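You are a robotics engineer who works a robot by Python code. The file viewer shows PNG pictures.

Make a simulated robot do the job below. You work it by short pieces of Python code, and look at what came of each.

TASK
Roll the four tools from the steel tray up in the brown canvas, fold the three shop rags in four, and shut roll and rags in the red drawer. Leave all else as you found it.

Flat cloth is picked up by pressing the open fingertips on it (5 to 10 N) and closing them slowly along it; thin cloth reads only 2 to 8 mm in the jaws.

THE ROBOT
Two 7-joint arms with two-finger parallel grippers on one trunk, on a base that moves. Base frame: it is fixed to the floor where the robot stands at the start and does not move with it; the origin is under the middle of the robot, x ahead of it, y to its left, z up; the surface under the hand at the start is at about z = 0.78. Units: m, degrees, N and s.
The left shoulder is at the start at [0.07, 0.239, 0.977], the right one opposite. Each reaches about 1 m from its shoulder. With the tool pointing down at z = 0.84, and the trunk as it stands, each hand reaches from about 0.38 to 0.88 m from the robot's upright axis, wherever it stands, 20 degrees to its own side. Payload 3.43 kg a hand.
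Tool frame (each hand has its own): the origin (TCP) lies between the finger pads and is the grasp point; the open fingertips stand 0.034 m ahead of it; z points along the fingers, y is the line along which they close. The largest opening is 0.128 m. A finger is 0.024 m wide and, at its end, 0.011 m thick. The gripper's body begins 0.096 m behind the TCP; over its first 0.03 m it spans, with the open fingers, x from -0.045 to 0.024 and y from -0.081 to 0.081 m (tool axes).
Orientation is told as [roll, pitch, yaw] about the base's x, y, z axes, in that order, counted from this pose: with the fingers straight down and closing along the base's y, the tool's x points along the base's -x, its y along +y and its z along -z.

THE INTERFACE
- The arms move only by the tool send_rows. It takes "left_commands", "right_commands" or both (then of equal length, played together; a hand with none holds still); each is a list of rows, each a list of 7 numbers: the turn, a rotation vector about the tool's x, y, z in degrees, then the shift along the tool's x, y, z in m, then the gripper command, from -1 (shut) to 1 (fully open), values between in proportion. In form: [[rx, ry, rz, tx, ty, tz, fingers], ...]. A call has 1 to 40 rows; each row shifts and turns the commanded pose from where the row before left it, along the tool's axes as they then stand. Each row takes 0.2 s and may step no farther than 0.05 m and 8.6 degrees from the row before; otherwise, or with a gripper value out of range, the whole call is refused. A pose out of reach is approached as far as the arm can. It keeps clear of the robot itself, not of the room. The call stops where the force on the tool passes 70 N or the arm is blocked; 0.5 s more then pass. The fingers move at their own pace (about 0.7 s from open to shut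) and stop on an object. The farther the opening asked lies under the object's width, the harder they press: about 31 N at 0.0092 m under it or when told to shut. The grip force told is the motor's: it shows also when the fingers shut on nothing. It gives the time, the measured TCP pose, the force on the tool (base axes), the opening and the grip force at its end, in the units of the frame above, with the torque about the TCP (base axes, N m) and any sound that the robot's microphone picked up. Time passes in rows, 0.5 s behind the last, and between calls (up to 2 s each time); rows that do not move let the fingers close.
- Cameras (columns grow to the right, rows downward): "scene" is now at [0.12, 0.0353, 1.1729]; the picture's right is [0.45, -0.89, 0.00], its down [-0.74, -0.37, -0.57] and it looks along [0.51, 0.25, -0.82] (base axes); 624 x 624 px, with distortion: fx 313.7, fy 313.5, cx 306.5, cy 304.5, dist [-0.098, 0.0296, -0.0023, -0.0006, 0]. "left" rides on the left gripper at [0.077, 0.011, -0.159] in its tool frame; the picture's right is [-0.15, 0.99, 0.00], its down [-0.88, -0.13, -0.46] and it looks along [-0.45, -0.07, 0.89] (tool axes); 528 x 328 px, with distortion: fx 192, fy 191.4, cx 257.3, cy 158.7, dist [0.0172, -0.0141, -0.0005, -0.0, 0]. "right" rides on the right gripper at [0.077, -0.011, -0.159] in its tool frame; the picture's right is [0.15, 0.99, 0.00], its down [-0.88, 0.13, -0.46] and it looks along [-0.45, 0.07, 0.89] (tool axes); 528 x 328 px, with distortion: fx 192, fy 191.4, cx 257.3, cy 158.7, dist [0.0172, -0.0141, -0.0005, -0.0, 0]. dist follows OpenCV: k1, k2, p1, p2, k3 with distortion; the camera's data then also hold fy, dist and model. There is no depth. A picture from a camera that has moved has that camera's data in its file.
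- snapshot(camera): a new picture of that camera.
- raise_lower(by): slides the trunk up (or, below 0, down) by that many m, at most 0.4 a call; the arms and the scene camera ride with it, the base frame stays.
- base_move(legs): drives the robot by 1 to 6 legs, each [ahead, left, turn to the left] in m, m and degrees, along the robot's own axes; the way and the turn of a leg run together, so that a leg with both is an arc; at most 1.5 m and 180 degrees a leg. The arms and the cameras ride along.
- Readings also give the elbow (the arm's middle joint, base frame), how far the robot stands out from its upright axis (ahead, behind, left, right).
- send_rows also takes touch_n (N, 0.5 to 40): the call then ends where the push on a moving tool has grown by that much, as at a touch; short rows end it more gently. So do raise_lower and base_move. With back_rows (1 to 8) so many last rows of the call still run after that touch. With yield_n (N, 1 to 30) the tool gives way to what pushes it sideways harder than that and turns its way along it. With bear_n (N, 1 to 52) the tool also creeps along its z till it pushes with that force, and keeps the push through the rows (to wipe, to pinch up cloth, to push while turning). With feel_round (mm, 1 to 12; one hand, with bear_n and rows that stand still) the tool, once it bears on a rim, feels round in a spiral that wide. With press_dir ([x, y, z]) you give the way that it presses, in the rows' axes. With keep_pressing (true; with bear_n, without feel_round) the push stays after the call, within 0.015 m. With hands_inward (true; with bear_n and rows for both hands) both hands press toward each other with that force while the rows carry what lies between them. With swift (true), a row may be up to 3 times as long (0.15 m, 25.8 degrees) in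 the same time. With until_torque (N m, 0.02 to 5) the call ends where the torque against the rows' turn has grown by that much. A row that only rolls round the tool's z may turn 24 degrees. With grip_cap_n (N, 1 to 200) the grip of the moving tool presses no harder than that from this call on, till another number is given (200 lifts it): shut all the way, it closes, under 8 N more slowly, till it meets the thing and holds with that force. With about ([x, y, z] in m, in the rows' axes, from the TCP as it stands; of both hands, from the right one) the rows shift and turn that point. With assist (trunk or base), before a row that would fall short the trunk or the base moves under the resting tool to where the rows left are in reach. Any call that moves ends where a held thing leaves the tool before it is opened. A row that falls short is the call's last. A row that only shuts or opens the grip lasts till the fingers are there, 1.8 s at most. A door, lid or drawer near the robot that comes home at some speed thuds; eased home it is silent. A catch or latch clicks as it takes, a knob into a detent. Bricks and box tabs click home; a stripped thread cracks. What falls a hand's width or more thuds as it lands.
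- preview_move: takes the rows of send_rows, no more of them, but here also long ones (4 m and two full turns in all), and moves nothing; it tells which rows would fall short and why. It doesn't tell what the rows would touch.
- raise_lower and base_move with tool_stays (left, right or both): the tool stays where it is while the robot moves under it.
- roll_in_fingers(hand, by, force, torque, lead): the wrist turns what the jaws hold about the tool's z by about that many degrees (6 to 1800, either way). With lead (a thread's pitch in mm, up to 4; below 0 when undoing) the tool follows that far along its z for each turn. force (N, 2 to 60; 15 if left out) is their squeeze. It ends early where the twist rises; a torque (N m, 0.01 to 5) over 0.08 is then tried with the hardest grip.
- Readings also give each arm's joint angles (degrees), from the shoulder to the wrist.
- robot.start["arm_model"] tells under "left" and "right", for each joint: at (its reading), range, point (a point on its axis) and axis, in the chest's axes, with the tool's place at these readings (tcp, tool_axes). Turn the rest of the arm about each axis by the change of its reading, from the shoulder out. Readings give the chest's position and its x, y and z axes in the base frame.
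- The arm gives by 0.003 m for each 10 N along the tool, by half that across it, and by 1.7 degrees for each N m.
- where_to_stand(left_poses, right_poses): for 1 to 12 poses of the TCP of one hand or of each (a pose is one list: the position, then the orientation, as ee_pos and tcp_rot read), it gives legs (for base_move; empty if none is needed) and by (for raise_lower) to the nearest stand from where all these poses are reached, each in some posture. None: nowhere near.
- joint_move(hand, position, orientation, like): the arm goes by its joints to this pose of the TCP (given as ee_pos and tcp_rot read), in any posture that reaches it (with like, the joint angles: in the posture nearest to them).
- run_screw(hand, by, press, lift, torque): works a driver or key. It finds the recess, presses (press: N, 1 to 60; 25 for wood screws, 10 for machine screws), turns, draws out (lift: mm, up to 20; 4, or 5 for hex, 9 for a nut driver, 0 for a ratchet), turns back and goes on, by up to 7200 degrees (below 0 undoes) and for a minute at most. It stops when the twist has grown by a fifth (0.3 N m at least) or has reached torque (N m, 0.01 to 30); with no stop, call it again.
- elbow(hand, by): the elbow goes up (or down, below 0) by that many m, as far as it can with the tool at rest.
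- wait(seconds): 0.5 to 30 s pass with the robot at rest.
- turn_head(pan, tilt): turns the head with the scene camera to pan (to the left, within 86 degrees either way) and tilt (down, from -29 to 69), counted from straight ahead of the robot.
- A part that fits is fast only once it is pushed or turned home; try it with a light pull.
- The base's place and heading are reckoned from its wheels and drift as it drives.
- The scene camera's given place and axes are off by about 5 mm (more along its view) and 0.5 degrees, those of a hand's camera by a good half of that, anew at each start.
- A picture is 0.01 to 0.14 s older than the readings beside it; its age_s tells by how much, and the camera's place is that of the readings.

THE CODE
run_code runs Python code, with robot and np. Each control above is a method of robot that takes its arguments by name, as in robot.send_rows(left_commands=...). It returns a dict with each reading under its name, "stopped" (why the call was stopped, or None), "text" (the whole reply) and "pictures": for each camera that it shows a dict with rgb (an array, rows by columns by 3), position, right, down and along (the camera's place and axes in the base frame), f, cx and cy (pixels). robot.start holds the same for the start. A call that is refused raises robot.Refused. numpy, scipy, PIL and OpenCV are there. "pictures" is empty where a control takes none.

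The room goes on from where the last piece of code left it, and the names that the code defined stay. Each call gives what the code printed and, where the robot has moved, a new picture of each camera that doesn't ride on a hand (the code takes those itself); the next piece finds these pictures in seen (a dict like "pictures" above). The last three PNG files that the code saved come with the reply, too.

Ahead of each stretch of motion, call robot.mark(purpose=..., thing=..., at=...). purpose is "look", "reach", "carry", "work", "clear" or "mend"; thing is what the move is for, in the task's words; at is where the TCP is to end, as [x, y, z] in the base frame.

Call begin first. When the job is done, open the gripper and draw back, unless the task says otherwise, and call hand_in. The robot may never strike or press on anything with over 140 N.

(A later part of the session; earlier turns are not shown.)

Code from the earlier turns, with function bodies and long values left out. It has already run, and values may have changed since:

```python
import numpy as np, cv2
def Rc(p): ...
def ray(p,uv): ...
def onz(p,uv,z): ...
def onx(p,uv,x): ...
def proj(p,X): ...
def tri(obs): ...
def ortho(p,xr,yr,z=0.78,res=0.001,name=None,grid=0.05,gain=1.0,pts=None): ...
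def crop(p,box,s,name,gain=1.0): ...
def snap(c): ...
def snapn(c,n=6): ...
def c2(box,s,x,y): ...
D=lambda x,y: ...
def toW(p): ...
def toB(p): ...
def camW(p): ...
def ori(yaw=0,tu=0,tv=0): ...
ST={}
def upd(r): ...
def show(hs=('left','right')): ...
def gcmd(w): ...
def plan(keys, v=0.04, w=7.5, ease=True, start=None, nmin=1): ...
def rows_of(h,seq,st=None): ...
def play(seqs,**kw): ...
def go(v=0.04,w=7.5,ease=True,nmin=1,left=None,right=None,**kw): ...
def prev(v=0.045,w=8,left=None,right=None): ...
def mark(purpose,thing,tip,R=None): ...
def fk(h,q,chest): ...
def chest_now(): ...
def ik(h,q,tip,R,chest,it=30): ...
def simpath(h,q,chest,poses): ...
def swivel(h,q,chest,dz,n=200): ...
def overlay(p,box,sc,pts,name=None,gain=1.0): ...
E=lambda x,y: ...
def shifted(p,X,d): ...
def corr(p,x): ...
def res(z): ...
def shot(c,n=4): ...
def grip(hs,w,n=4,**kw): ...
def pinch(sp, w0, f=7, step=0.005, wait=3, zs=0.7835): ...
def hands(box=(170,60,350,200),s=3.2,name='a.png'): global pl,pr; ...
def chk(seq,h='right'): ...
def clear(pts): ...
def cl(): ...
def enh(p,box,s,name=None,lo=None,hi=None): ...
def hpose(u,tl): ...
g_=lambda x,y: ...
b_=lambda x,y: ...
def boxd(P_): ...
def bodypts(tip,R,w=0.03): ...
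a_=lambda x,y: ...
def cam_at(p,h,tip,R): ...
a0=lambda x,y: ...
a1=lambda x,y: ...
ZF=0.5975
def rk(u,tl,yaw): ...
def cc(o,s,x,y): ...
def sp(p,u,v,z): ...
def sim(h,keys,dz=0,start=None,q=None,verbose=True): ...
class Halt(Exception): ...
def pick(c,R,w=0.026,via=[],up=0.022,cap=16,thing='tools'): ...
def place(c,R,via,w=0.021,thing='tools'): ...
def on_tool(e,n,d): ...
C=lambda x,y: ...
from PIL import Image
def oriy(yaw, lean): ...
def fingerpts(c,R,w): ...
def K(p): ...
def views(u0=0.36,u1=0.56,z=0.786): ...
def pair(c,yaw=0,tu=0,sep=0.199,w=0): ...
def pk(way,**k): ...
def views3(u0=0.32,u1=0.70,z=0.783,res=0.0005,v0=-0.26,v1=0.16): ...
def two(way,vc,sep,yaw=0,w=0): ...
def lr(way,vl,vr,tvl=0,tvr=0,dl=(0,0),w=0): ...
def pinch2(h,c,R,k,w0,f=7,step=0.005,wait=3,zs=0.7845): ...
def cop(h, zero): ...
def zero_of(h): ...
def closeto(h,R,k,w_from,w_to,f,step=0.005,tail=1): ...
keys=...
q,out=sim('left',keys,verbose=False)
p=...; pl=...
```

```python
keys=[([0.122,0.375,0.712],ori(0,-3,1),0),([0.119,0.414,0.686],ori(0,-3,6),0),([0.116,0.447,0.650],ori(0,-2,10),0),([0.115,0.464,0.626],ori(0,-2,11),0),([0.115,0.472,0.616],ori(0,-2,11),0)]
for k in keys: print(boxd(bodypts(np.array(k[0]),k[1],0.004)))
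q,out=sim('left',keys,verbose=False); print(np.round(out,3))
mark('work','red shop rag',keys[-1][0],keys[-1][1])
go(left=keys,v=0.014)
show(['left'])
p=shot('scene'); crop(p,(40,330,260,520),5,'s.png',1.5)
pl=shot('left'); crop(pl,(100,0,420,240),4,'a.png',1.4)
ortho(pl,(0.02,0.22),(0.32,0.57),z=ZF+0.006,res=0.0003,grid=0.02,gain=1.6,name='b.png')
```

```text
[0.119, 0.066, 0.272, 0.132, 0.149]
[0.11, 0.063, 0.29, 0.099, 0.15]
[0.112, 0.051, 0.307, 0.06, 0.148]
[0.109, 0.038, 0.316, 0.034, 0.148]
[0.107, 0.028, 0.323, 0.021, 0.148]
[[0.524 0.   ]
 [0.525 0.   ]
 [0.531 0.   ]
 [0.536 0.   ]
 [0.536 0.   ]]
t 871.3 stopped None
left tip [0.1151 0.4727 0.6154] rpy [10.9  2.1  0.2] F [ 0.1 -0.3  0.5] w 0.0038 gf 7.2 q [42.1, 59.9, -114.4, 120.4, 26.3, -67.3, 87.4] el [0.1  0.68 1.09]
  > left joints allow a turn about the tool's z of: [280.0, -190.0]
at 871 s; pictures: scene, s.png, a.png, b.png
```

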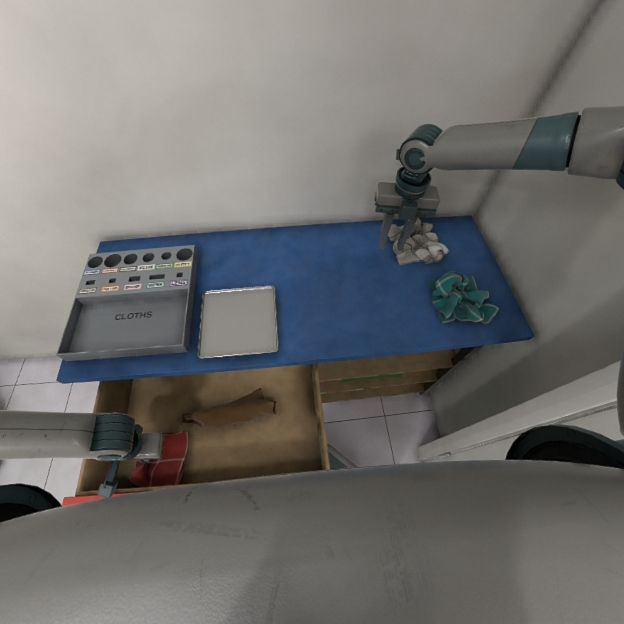

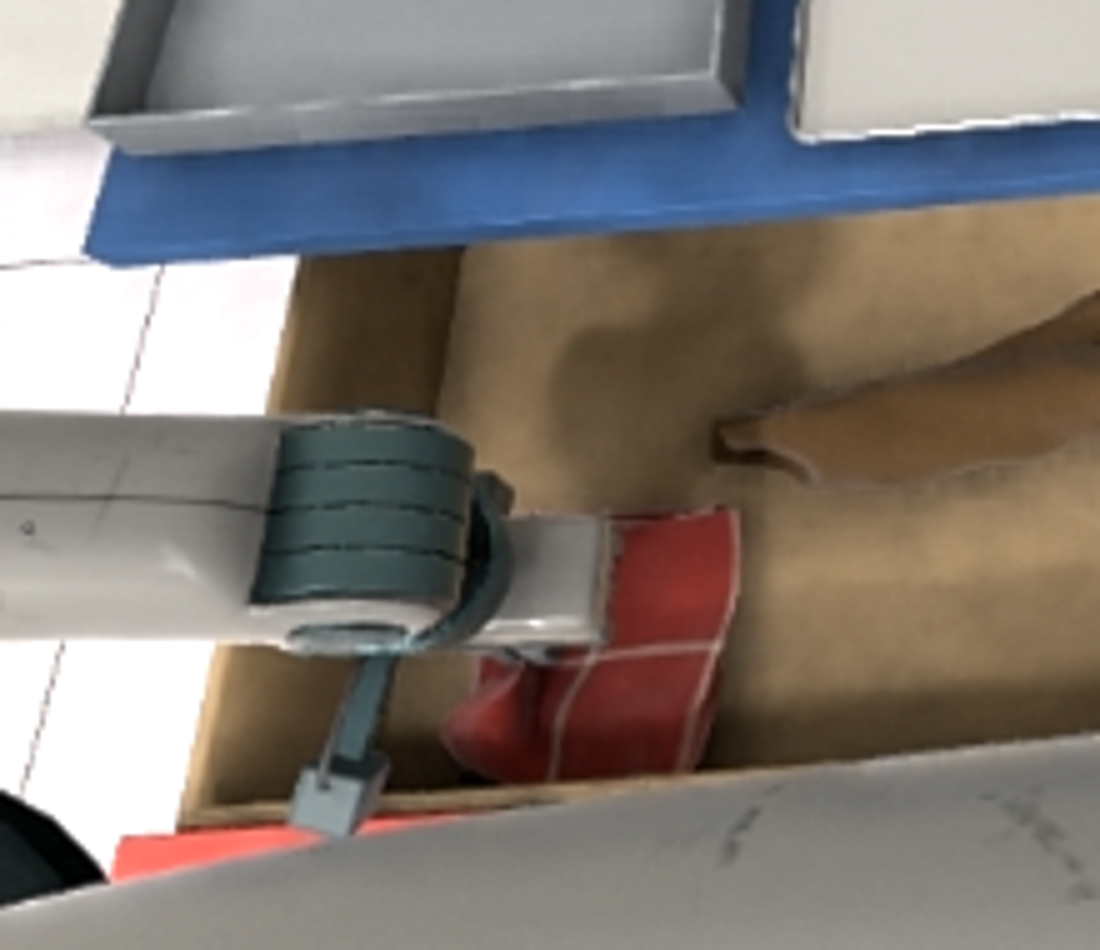

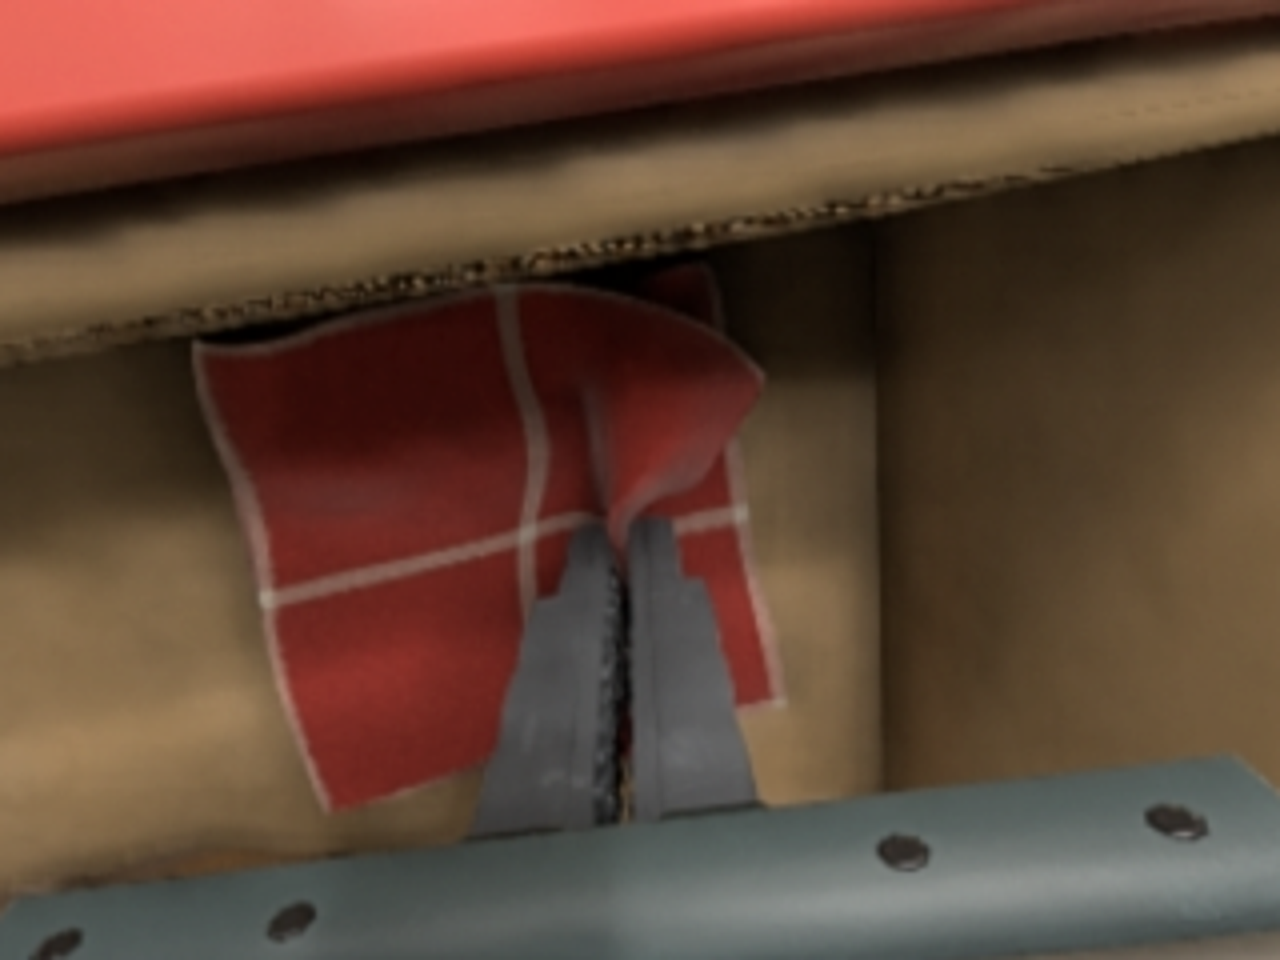

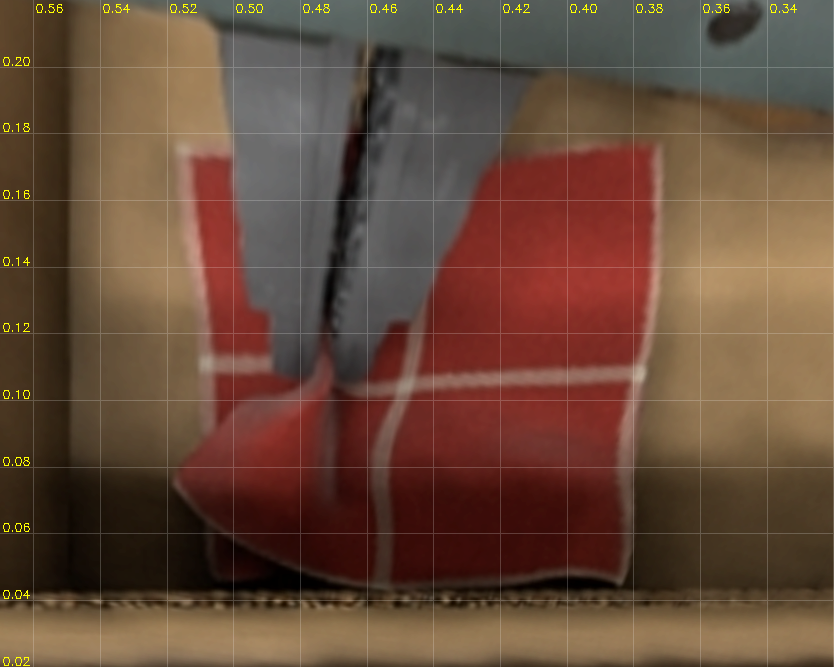

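```python
keys=[([0.116,0.481,0.616],ori(0,-2,11),0.022),([0.116,0.484,0.616],ori(0,-2,12),0.022),([0.116,0.508,0.619],ori(0,-2,14),0.022),([0.116,0.514,0.635],ori(0,-2,13),0.022),([0.12,0.50,0.70],ori(0,-2,6),0.022)]
for k in keys: print(boxd(bodypts(np.array(k[0]),k[1],0.022)))
mark('clear','red shop rag',keys[-1][0],keys[-1][1])
go(left=keys[:2],v=0.006,nmin=3)
go(left=keys[2:],v=0.012)
show(['left'])
p=shot('scene'); crop(p,(40,330,260,520),5,'s.png',1.5)
pl=shot('left'); crop(pl,(100,0,420,240),4,'a.png',1.4)
ortho(pl,(0.02,0.22),(0.32,0.57),z=ZF+0.006,res=0.0003,grid=0.02,gain=1.6,name='b.png')
```

```text
[0.106, 0.028, 0.332, 0.015, 0.147]
[0.105, 0.027, 0.332, 0.015, 0.147]
[0.106, 0.027, 0.35, 0.014, 0.147]
[0.11, 0.044, 0.361, 0.008, 0.147]
[0.115, 0.063, 0.377, 0.017, 0.152]
t 875.4 stopped None
left tip [0.12   0.4998 0.6996] rpy [6.2 2.2 0. ] F [-0.1 -0.   0.5] w 0.0209 gf 0.1 q [51.0, 73.3, -115.1, 131.2, 33.0, -63.9, 78.3] el [0.06 0.73 1.17]
  > left joints allow a turn about the tool's z of: [260.0, -100.0]
at 875 s; pictures: scene, s.png, a.png, b.png
```

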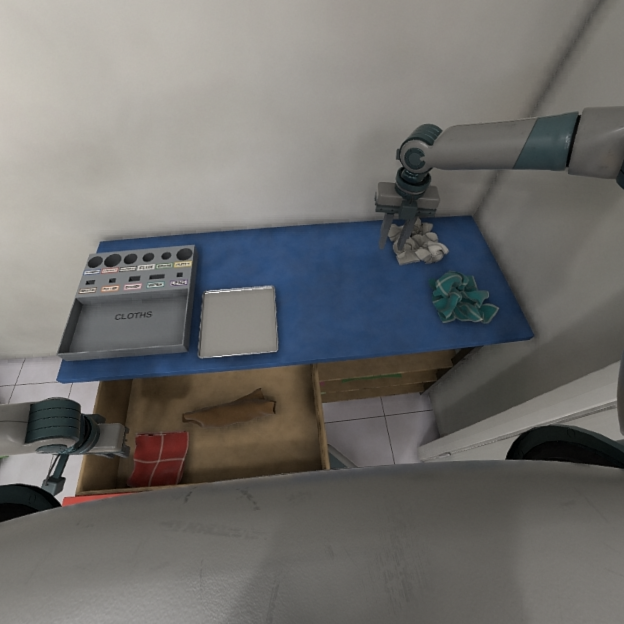

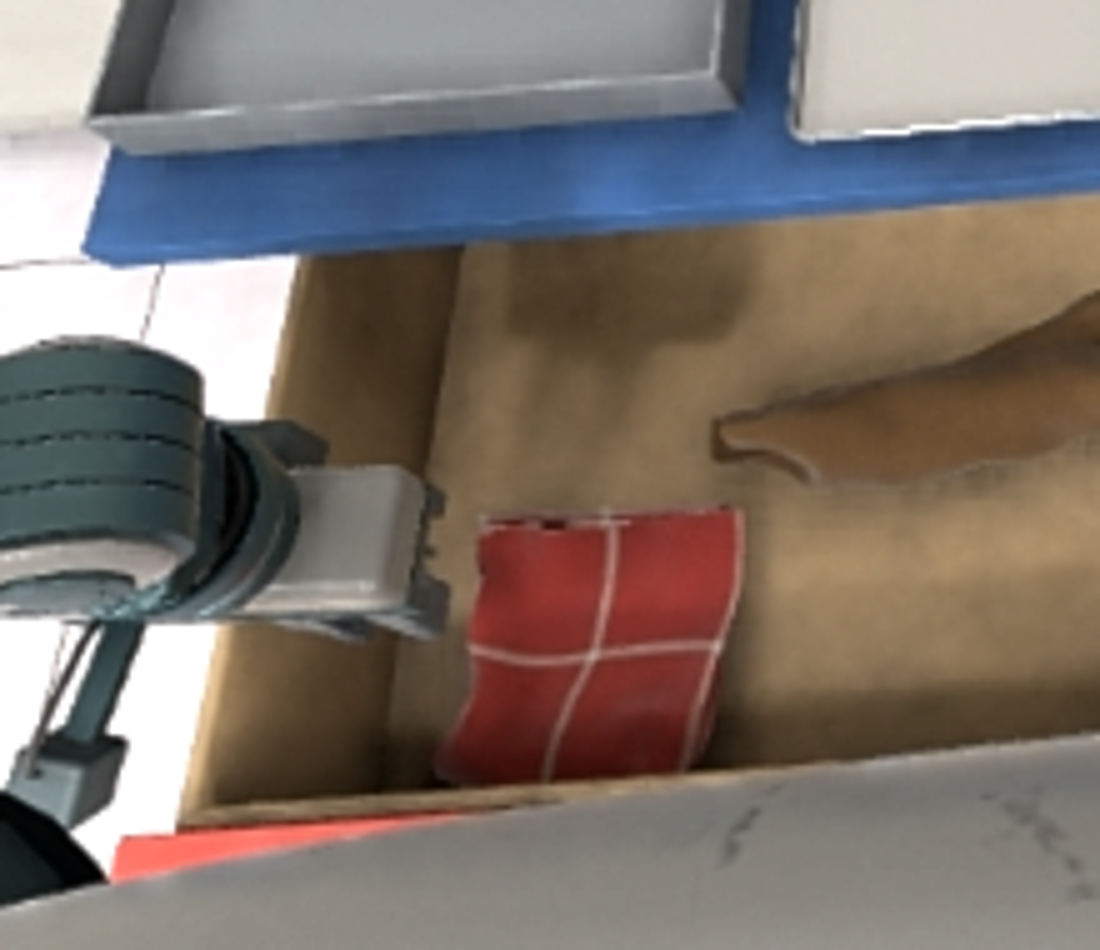

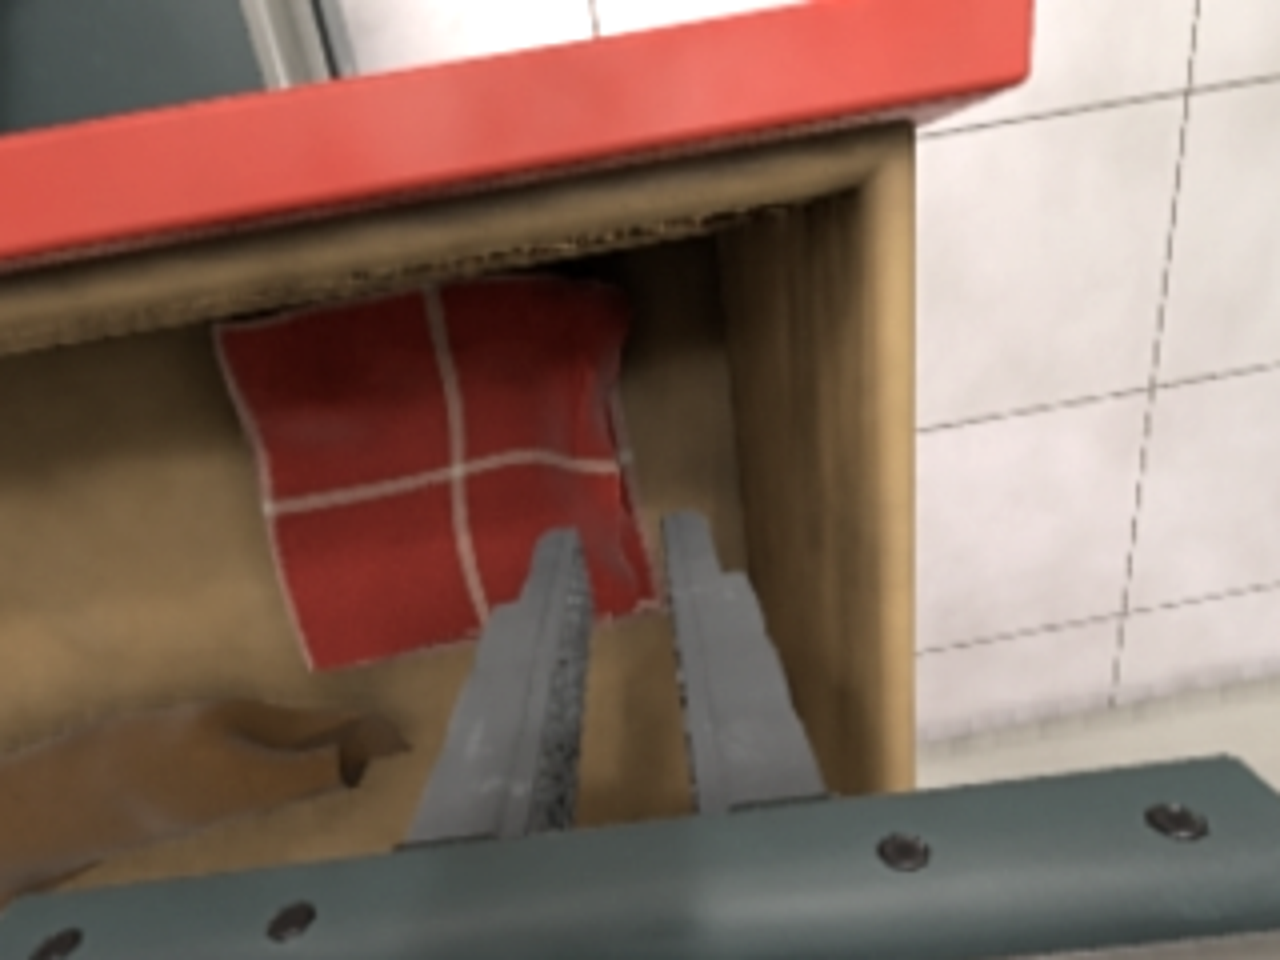

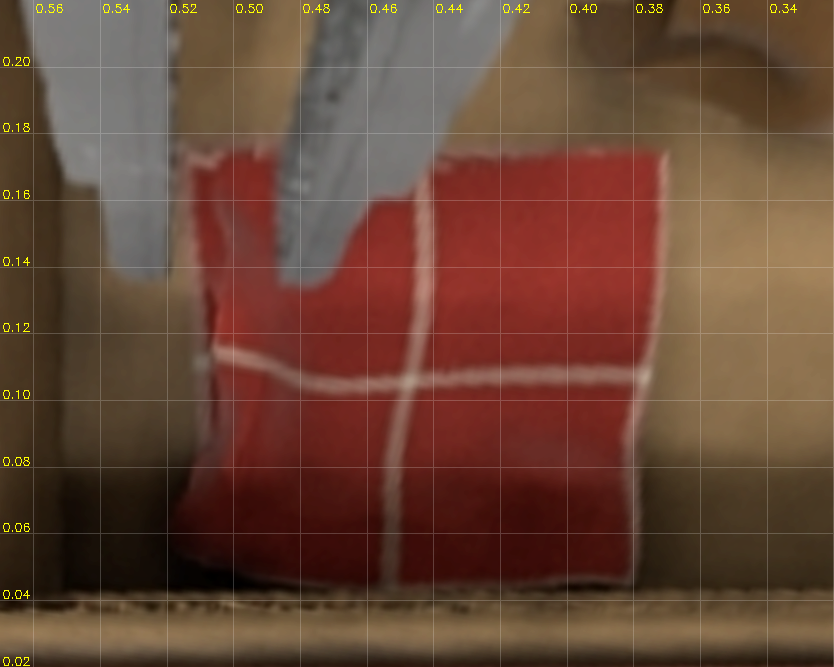

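```python
for a,b in[((470,650),(618,466)),((592,657),(458,470)),((720,645),(270,508)),((742,510),(313,668)),((437,772),(630,305)),((530,662),(530,456))]:
    print(tri([(p,c2((40,330),5,*a)),(pl,c2((100,0),4,*b))]))
crop(p,(120,420,200,500),12,'s.png',1.7); crop(pl,(200,55,290,170),9,'a.png',2.0)
```

```text
(array([0.1103, 0.5053, 0.6156]), [array([-0.1, -0.6]), array([-0.4, -1. ])])
(array([0.1046, 0.4472, 0.6017]), [array([-0. , -0.5]), array([-0.3, -0.9])])
(array([0.1055, 0.379 , 0.6073]), [array([-0. , -0.5]), array([-0.3, -0.8])])
(array([0.1715, 0.3728, 0.6063]), [array([-0.1, -0.2]), array([-0.2, -0.3])])
(array([0.0569, 0.5196, 0.6023]), [array([ 0.2, -1.5]), array([-0.3, -2.6])])
(array([0.1027, 0.475 , 0.6113]), [array([-0. , -0.4]), array([-0.2, -0.6])])
at 875 s; pictures: s.png, a.png
```

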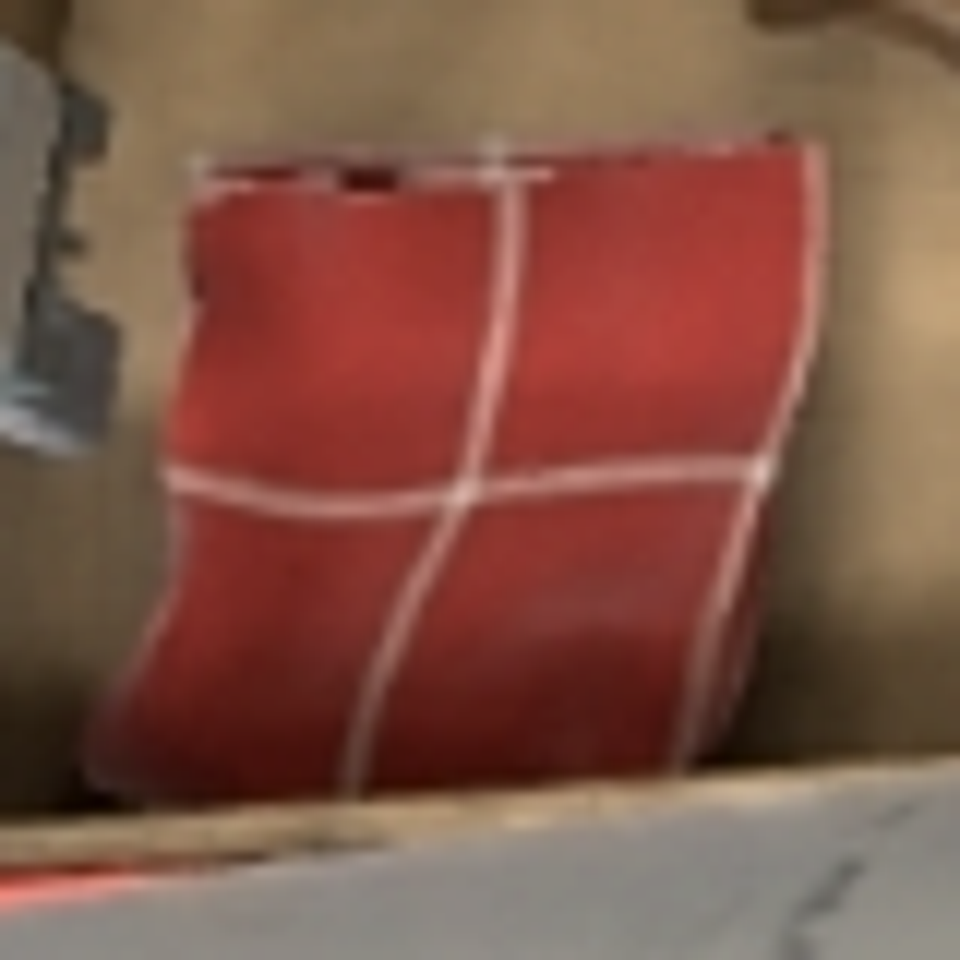

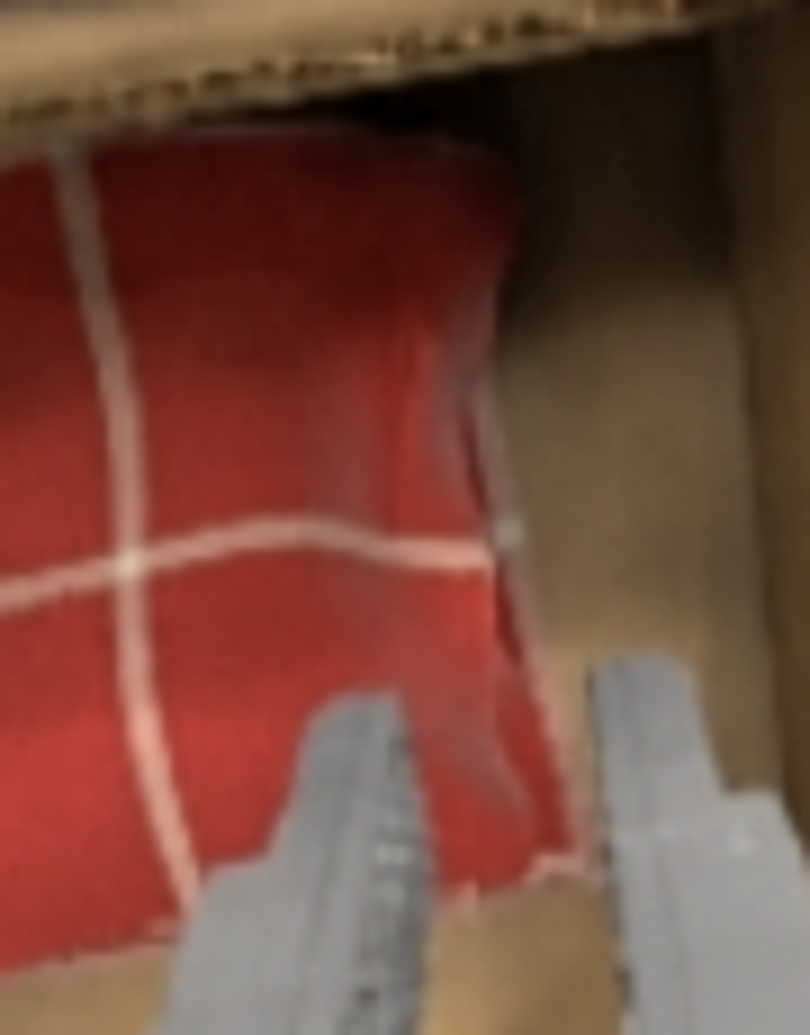

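```python
p=shot('scene',8); pr=shot('right',8)
a=ortho(p,(0.30,0.73),(-0.52,-0.18),z=0.783,res=0.0004,grid=0.02,gain=1.4)
b=ortho(pr,(0.30,0.73),(-0.52,-0.18),z=0.783,res=0.0004,grid=0.02,gain=1.4)
Image.fromarray(np.hstack([a,b])).save('s.png')
crop(pr,(275,0,430,130),8,'a.png',1.4); crop(p,(380,210,460,275),14,'b.png',1.3)
print(pr['position'],p['position'])
```

```text
[ 0.6082 -0.1917  1.0635] [0.0124 0.0796 1.4688]
at 875 s; pictures: s.png, a.png, b.png
```

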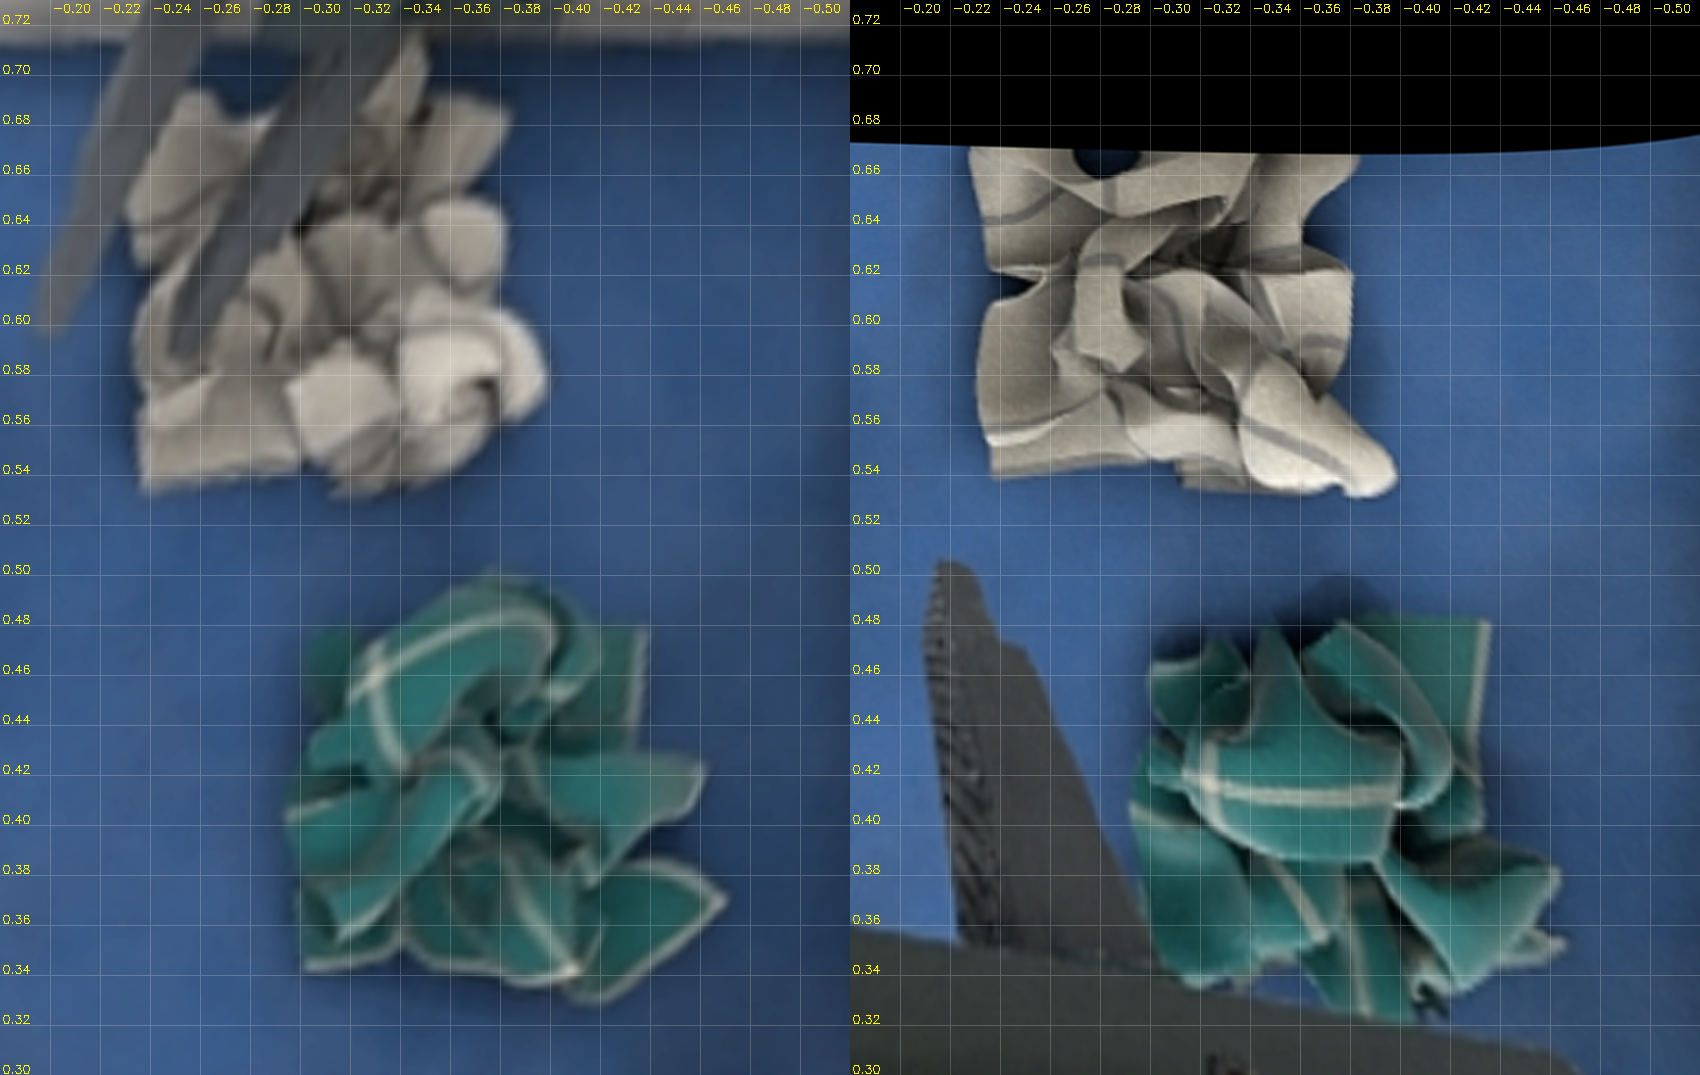

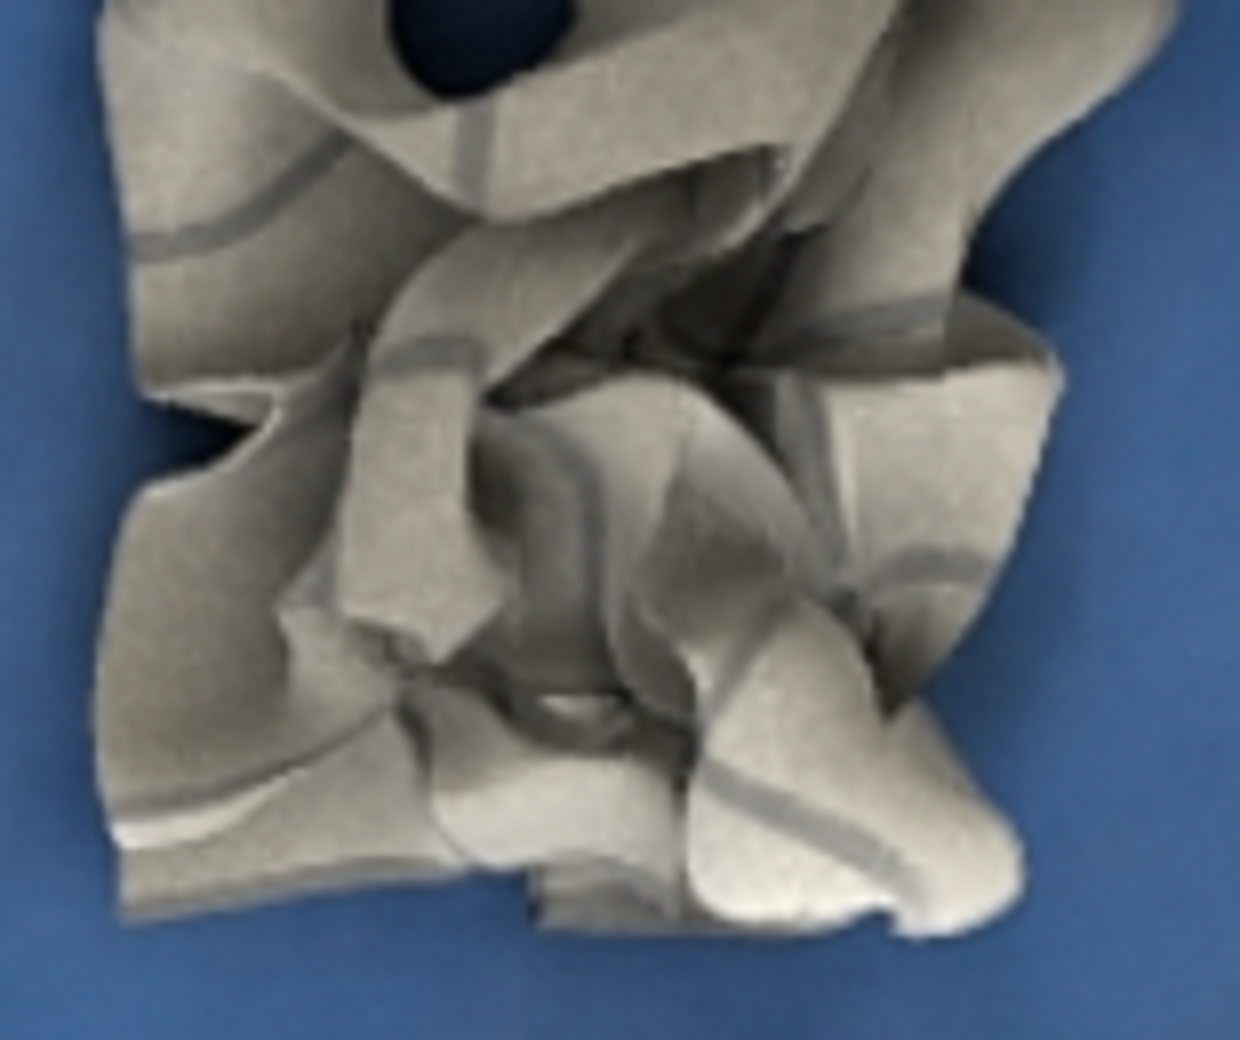

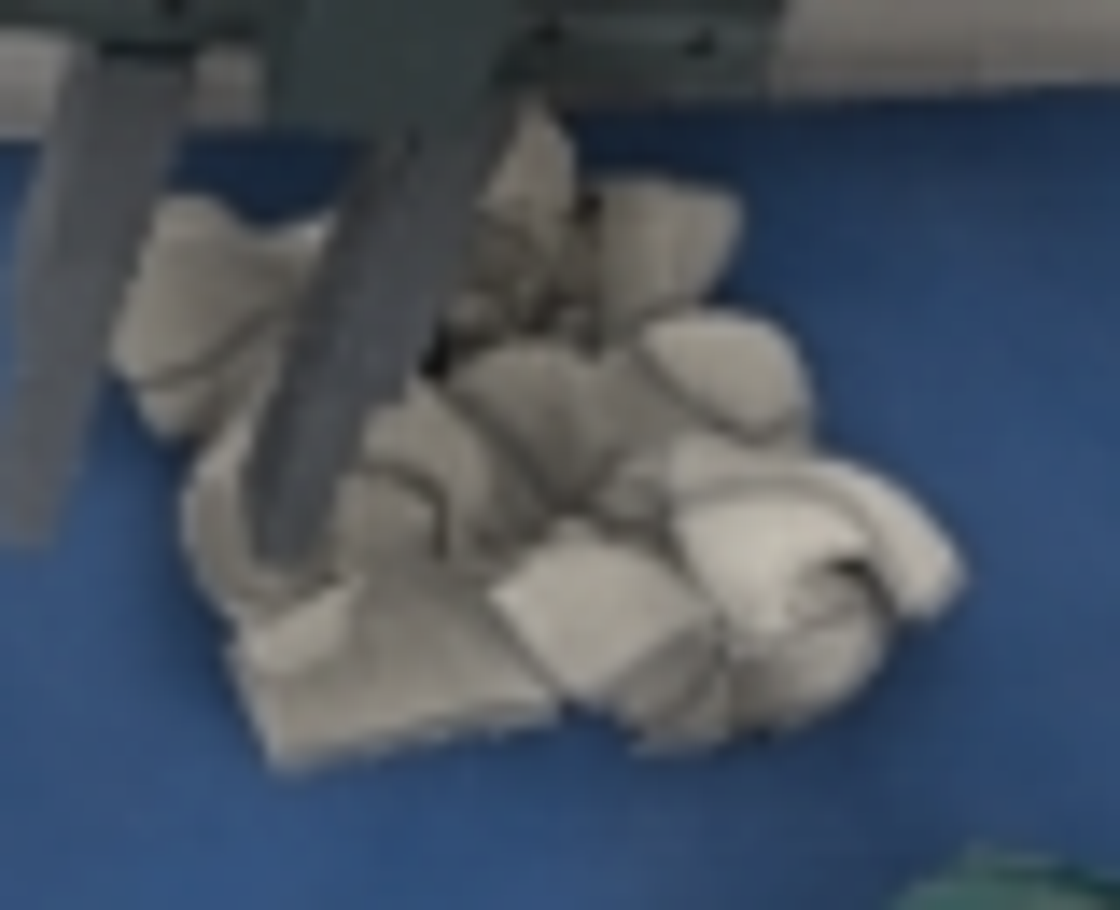

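```python
kr=[([0.535,-0.225,0.86],ori(140),0.02),([0.548,-0.262,0.825],ori(100),0.006),([0.549,-0.264,0.795],ori(95),0.006)]
ks=[([0.549,-0.264,0.783],ori(95),0.006),([0.49,-0.17,0.783],ori(92),0.006),([0.455,-0.06,0.783],ori(90),0.006),([0.445,0.05,0.783],ori(90),0.006)]
q,out=sim('right',kr+ks)
kl=[([0.135,0.52,0.85],ori(-10,-4,-10),0.03),([0.25,0.45,0.90],ori(-45,-3,-5),0.04),([0.42,0.27,0.90],ori(-90),0.045)]
q,out=sim('left',kl)
for k in kl: print(boxd(bodypts(np.array(k[0]),k[1],0.04)))
prev(left=kl,right=kr)
```

```text
right [ 0.535 -0.225  0.86 ] clear 0.044 err 0.000 [  91.   42. -115.   87.   92.  -65.  -96.] [ 0.29 -0.42  1.27]
right [ 0.548 -0.262  0.825] clear 0.042 err 0.000 [  87.   43. -116.   80.   93.  -62.  -63.] [ 0.29 -0.42  1.25]
right [ 0.549 -0.264  0.795] clear 0.045 err 0.000 [  85.   41. -116.   77.   93.  -60.  -59.] [ 0.29 -0.41  1.23]
right [ 0.549 -0.264  0.783] clear 0.052 err 0.000 [  83.   41. -116.   76.   93.  -59.  -59.] [ 0.3  -0.41  1.23]
right [ 0.49  -0.17   0.783] clear 0.054 err 0.000 [  85.   38. -119.   92.   84.  -58.  -35.] [ 0.31 -0.39  1.23]
right [ 0.455 -0.06   0.783] clear 0.080 err 0.000 [  84.   28. -118.   98.   80.  -60.  -16.] [ 0.34 -0.33  1.22]
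right [0.445 0.05  0.783] clear 0.130 err 0.000 [  83.   16. -116.   93.   80.  -63.   -8.] [ 0.37 -0.24  1.21]
left [0.135 0.52  0.85 ] clear 0.506 err 0.000 [  68.   97. -105.  137.   74.  -59.   30.] [-0.07  0.76  1.28]
left [0.25 0.45 0.9 ] clear 0.396 err 0.000 [ 77.  77. -97. 135.  79. -75.  13.] [0.07 0.74 1.25]
left [0.42 0.27 0.9 ] clear 0.240 err 0.000 [ 82.  40. -97. 113.  79. -81. -16.] [0.3  0.58 1.23]
[0.156, 0.148, 0.472, 0.132, 0.175]
[0.151, 0.248, 0.427, 0.193, 0.114]
[0.155, 0.378, 0.292, 0.324, 0.122]
16 rows: every row is in reach
at 875 s; pictures: scene
```

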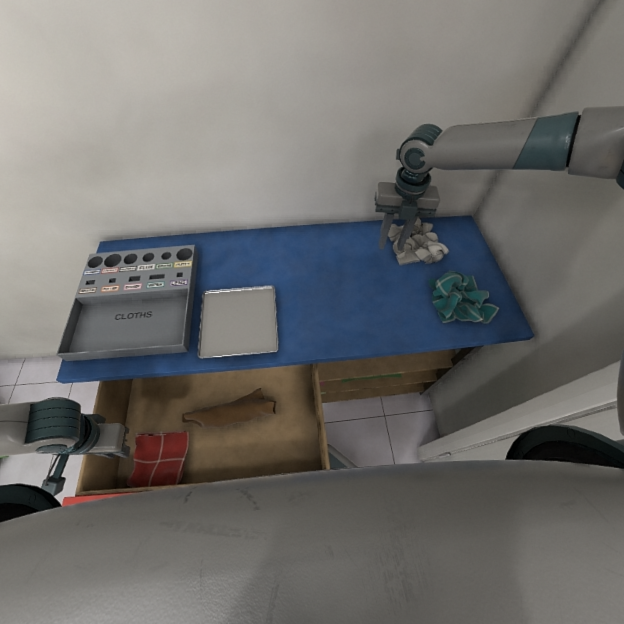

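```python
kr=[([0.533,-0.215,0.865],ori(150),0.025),([0.54,-0.245,0.85],ori(120),0.012),([0.547,-0.264,0.825],ori(95),0.006)]
mark('reach','white shop rag',kr[-1][0],kr[-1][1])
go(left=kl,right=kr,v=0.04)
show(); cl()
p=shot('scene'); pr=shot('right',6)
crop(pr,(110,10,410,230),4,'a.png',1.3)
ortho(pr,(0.48,0.72),(-0.45,-0.20),z=0.783,res=0.00025,grid=0.02,gain=1.3,name='b.png')
```

```text
t 879.3 stopped None
left tip [0.4198 0.2715 0.9022] rpy [  0.2  -0.1 -90. ] F [-0.1 -0.2  0.1] w 0.0437 gf 0.1 q [79.3, 40.6, -93.5, 113.8, 77.8, -83.5, -16.3] el [0.29 0.58 1.22]
right tip [ 0.5464 -0.2652  0.8249] rpy [ 0.2  0.  95.2] F [0.2 0.3 2. ] w 0.0061 gf 0.1 q [86.8, 43.4, -115.2, 80.8, 92.2, -62.6, -57.5] el [ 0.29 -0.42  1.25]
  > left joints allow a turn about the tool's z of: [150.0, -190.0]
  > right joints allow a turn about the tool's z of: [230.0, -110.0]
clear now 0.036 stands out [0.73, 0.3, 0.56, 0.6] chest [-0.1119  0.0875  1.2841]
at 879 s; pictures: scene, a.png, b.png
```

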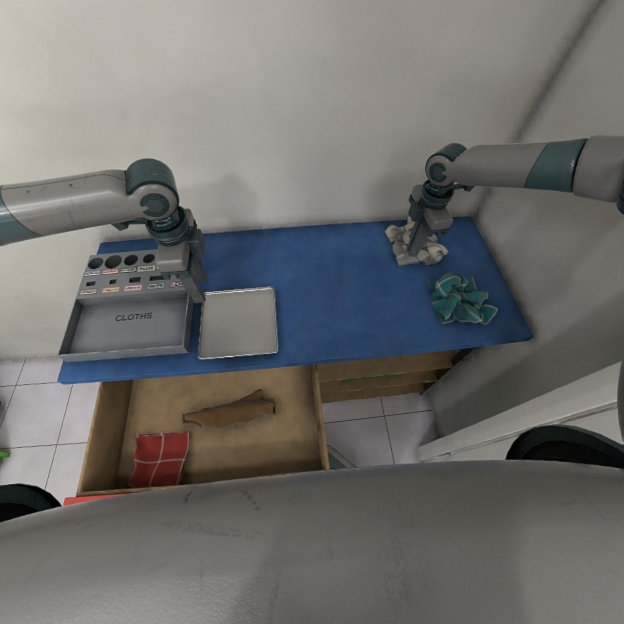

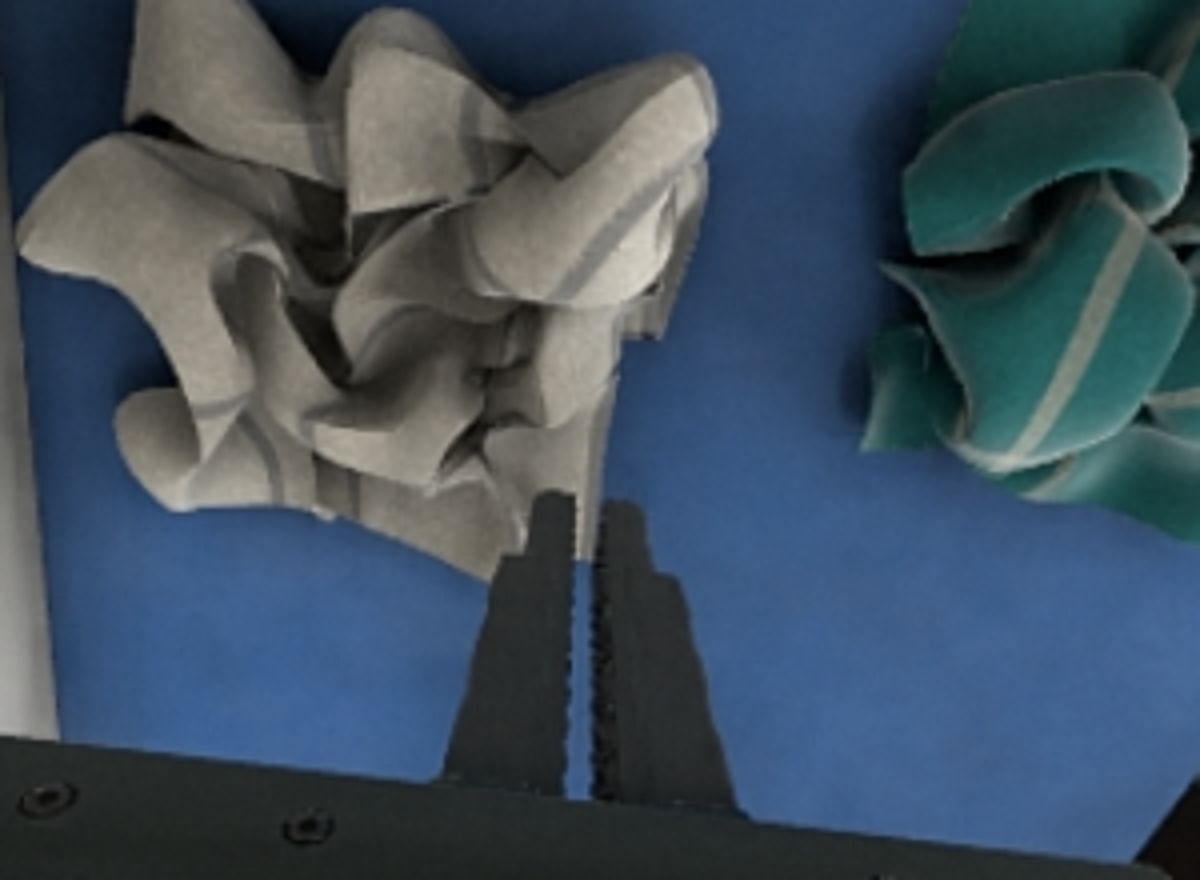

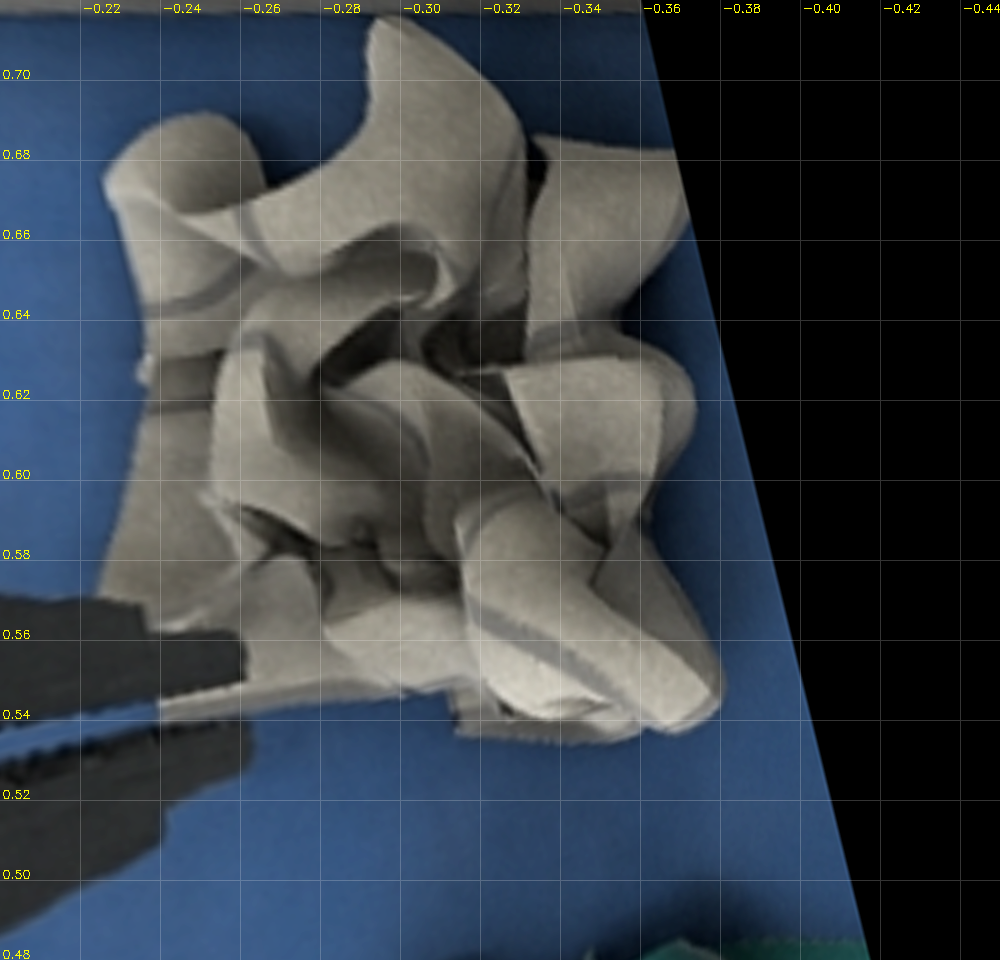

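```python
R=ori(95)
mark('reach','white shop rag',[0.554,-0.268,0.783],R)
go(right=[([0.553,-0.268,0.795],R,0.004),([0.554,-0.268,0.784],R,0.004)],v=0.015)
show(['right'])
z=ST['right']['tip'][2]
mark('carry','white shop rag',[0.47,0.045,z],ori(90))
s=plan({'right':[([0.505,-0.18,z],ori(93),0.004),([0.475,-0.06,z],ori(90),0.004),([0.47,0.045,z],ori(90),0.004)]},0.018,7.5)
s['right']=[(ST['right']['tip'].copy(),R,0.004)]*3+s['right']
play(s,bear_n=3.5); show(['right']); cl()
p=shot('scene'); pr=shot('right',6)
crop(pr,(90,0,430,230),4,'a.png',1.3)
ortho(p,(0.32,0.72),(-0.36,0.14),z=0.783,res=0.0005,grid=0.02,gain=1.3,name='b.png')
```

```text
t 880.7 stopped None
right tip [ 0.5538 -0.268   0.7841] rpy [-0.1  0.  94.7] F [-0.3  0.2  1.3] w 0.0061 gf 0.1 q [82.3, 41.4, -114.4, 75.6, 91.3, -59.7, -59.1] el [ 0.29 -0.41  1.23]
  > right joints allow a turn about the tool's z of: [230.0, -110.0]
t 886.0 stopped None
right tip [0.4697 0.0465 0.78  ] rpy [ 0.1  0.3 90. ] F [-0.1 -3.   4.1] w 0.0061 gf 0.6 q [78.3, 17.0, -109.5, 88.8, 78.1, -67.5, -13.5] el [ 0.36 -0.24  1.19]
  > right joints allow a turn about the tool's z of: [190.0, -160.0]
clear now 0.167 stands out [0.65, 0.3, 0.56, 0.41] chest [-0.1121  0.0886  1.2841]
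at 886 s; pictures: scene, a.png, b.png
```

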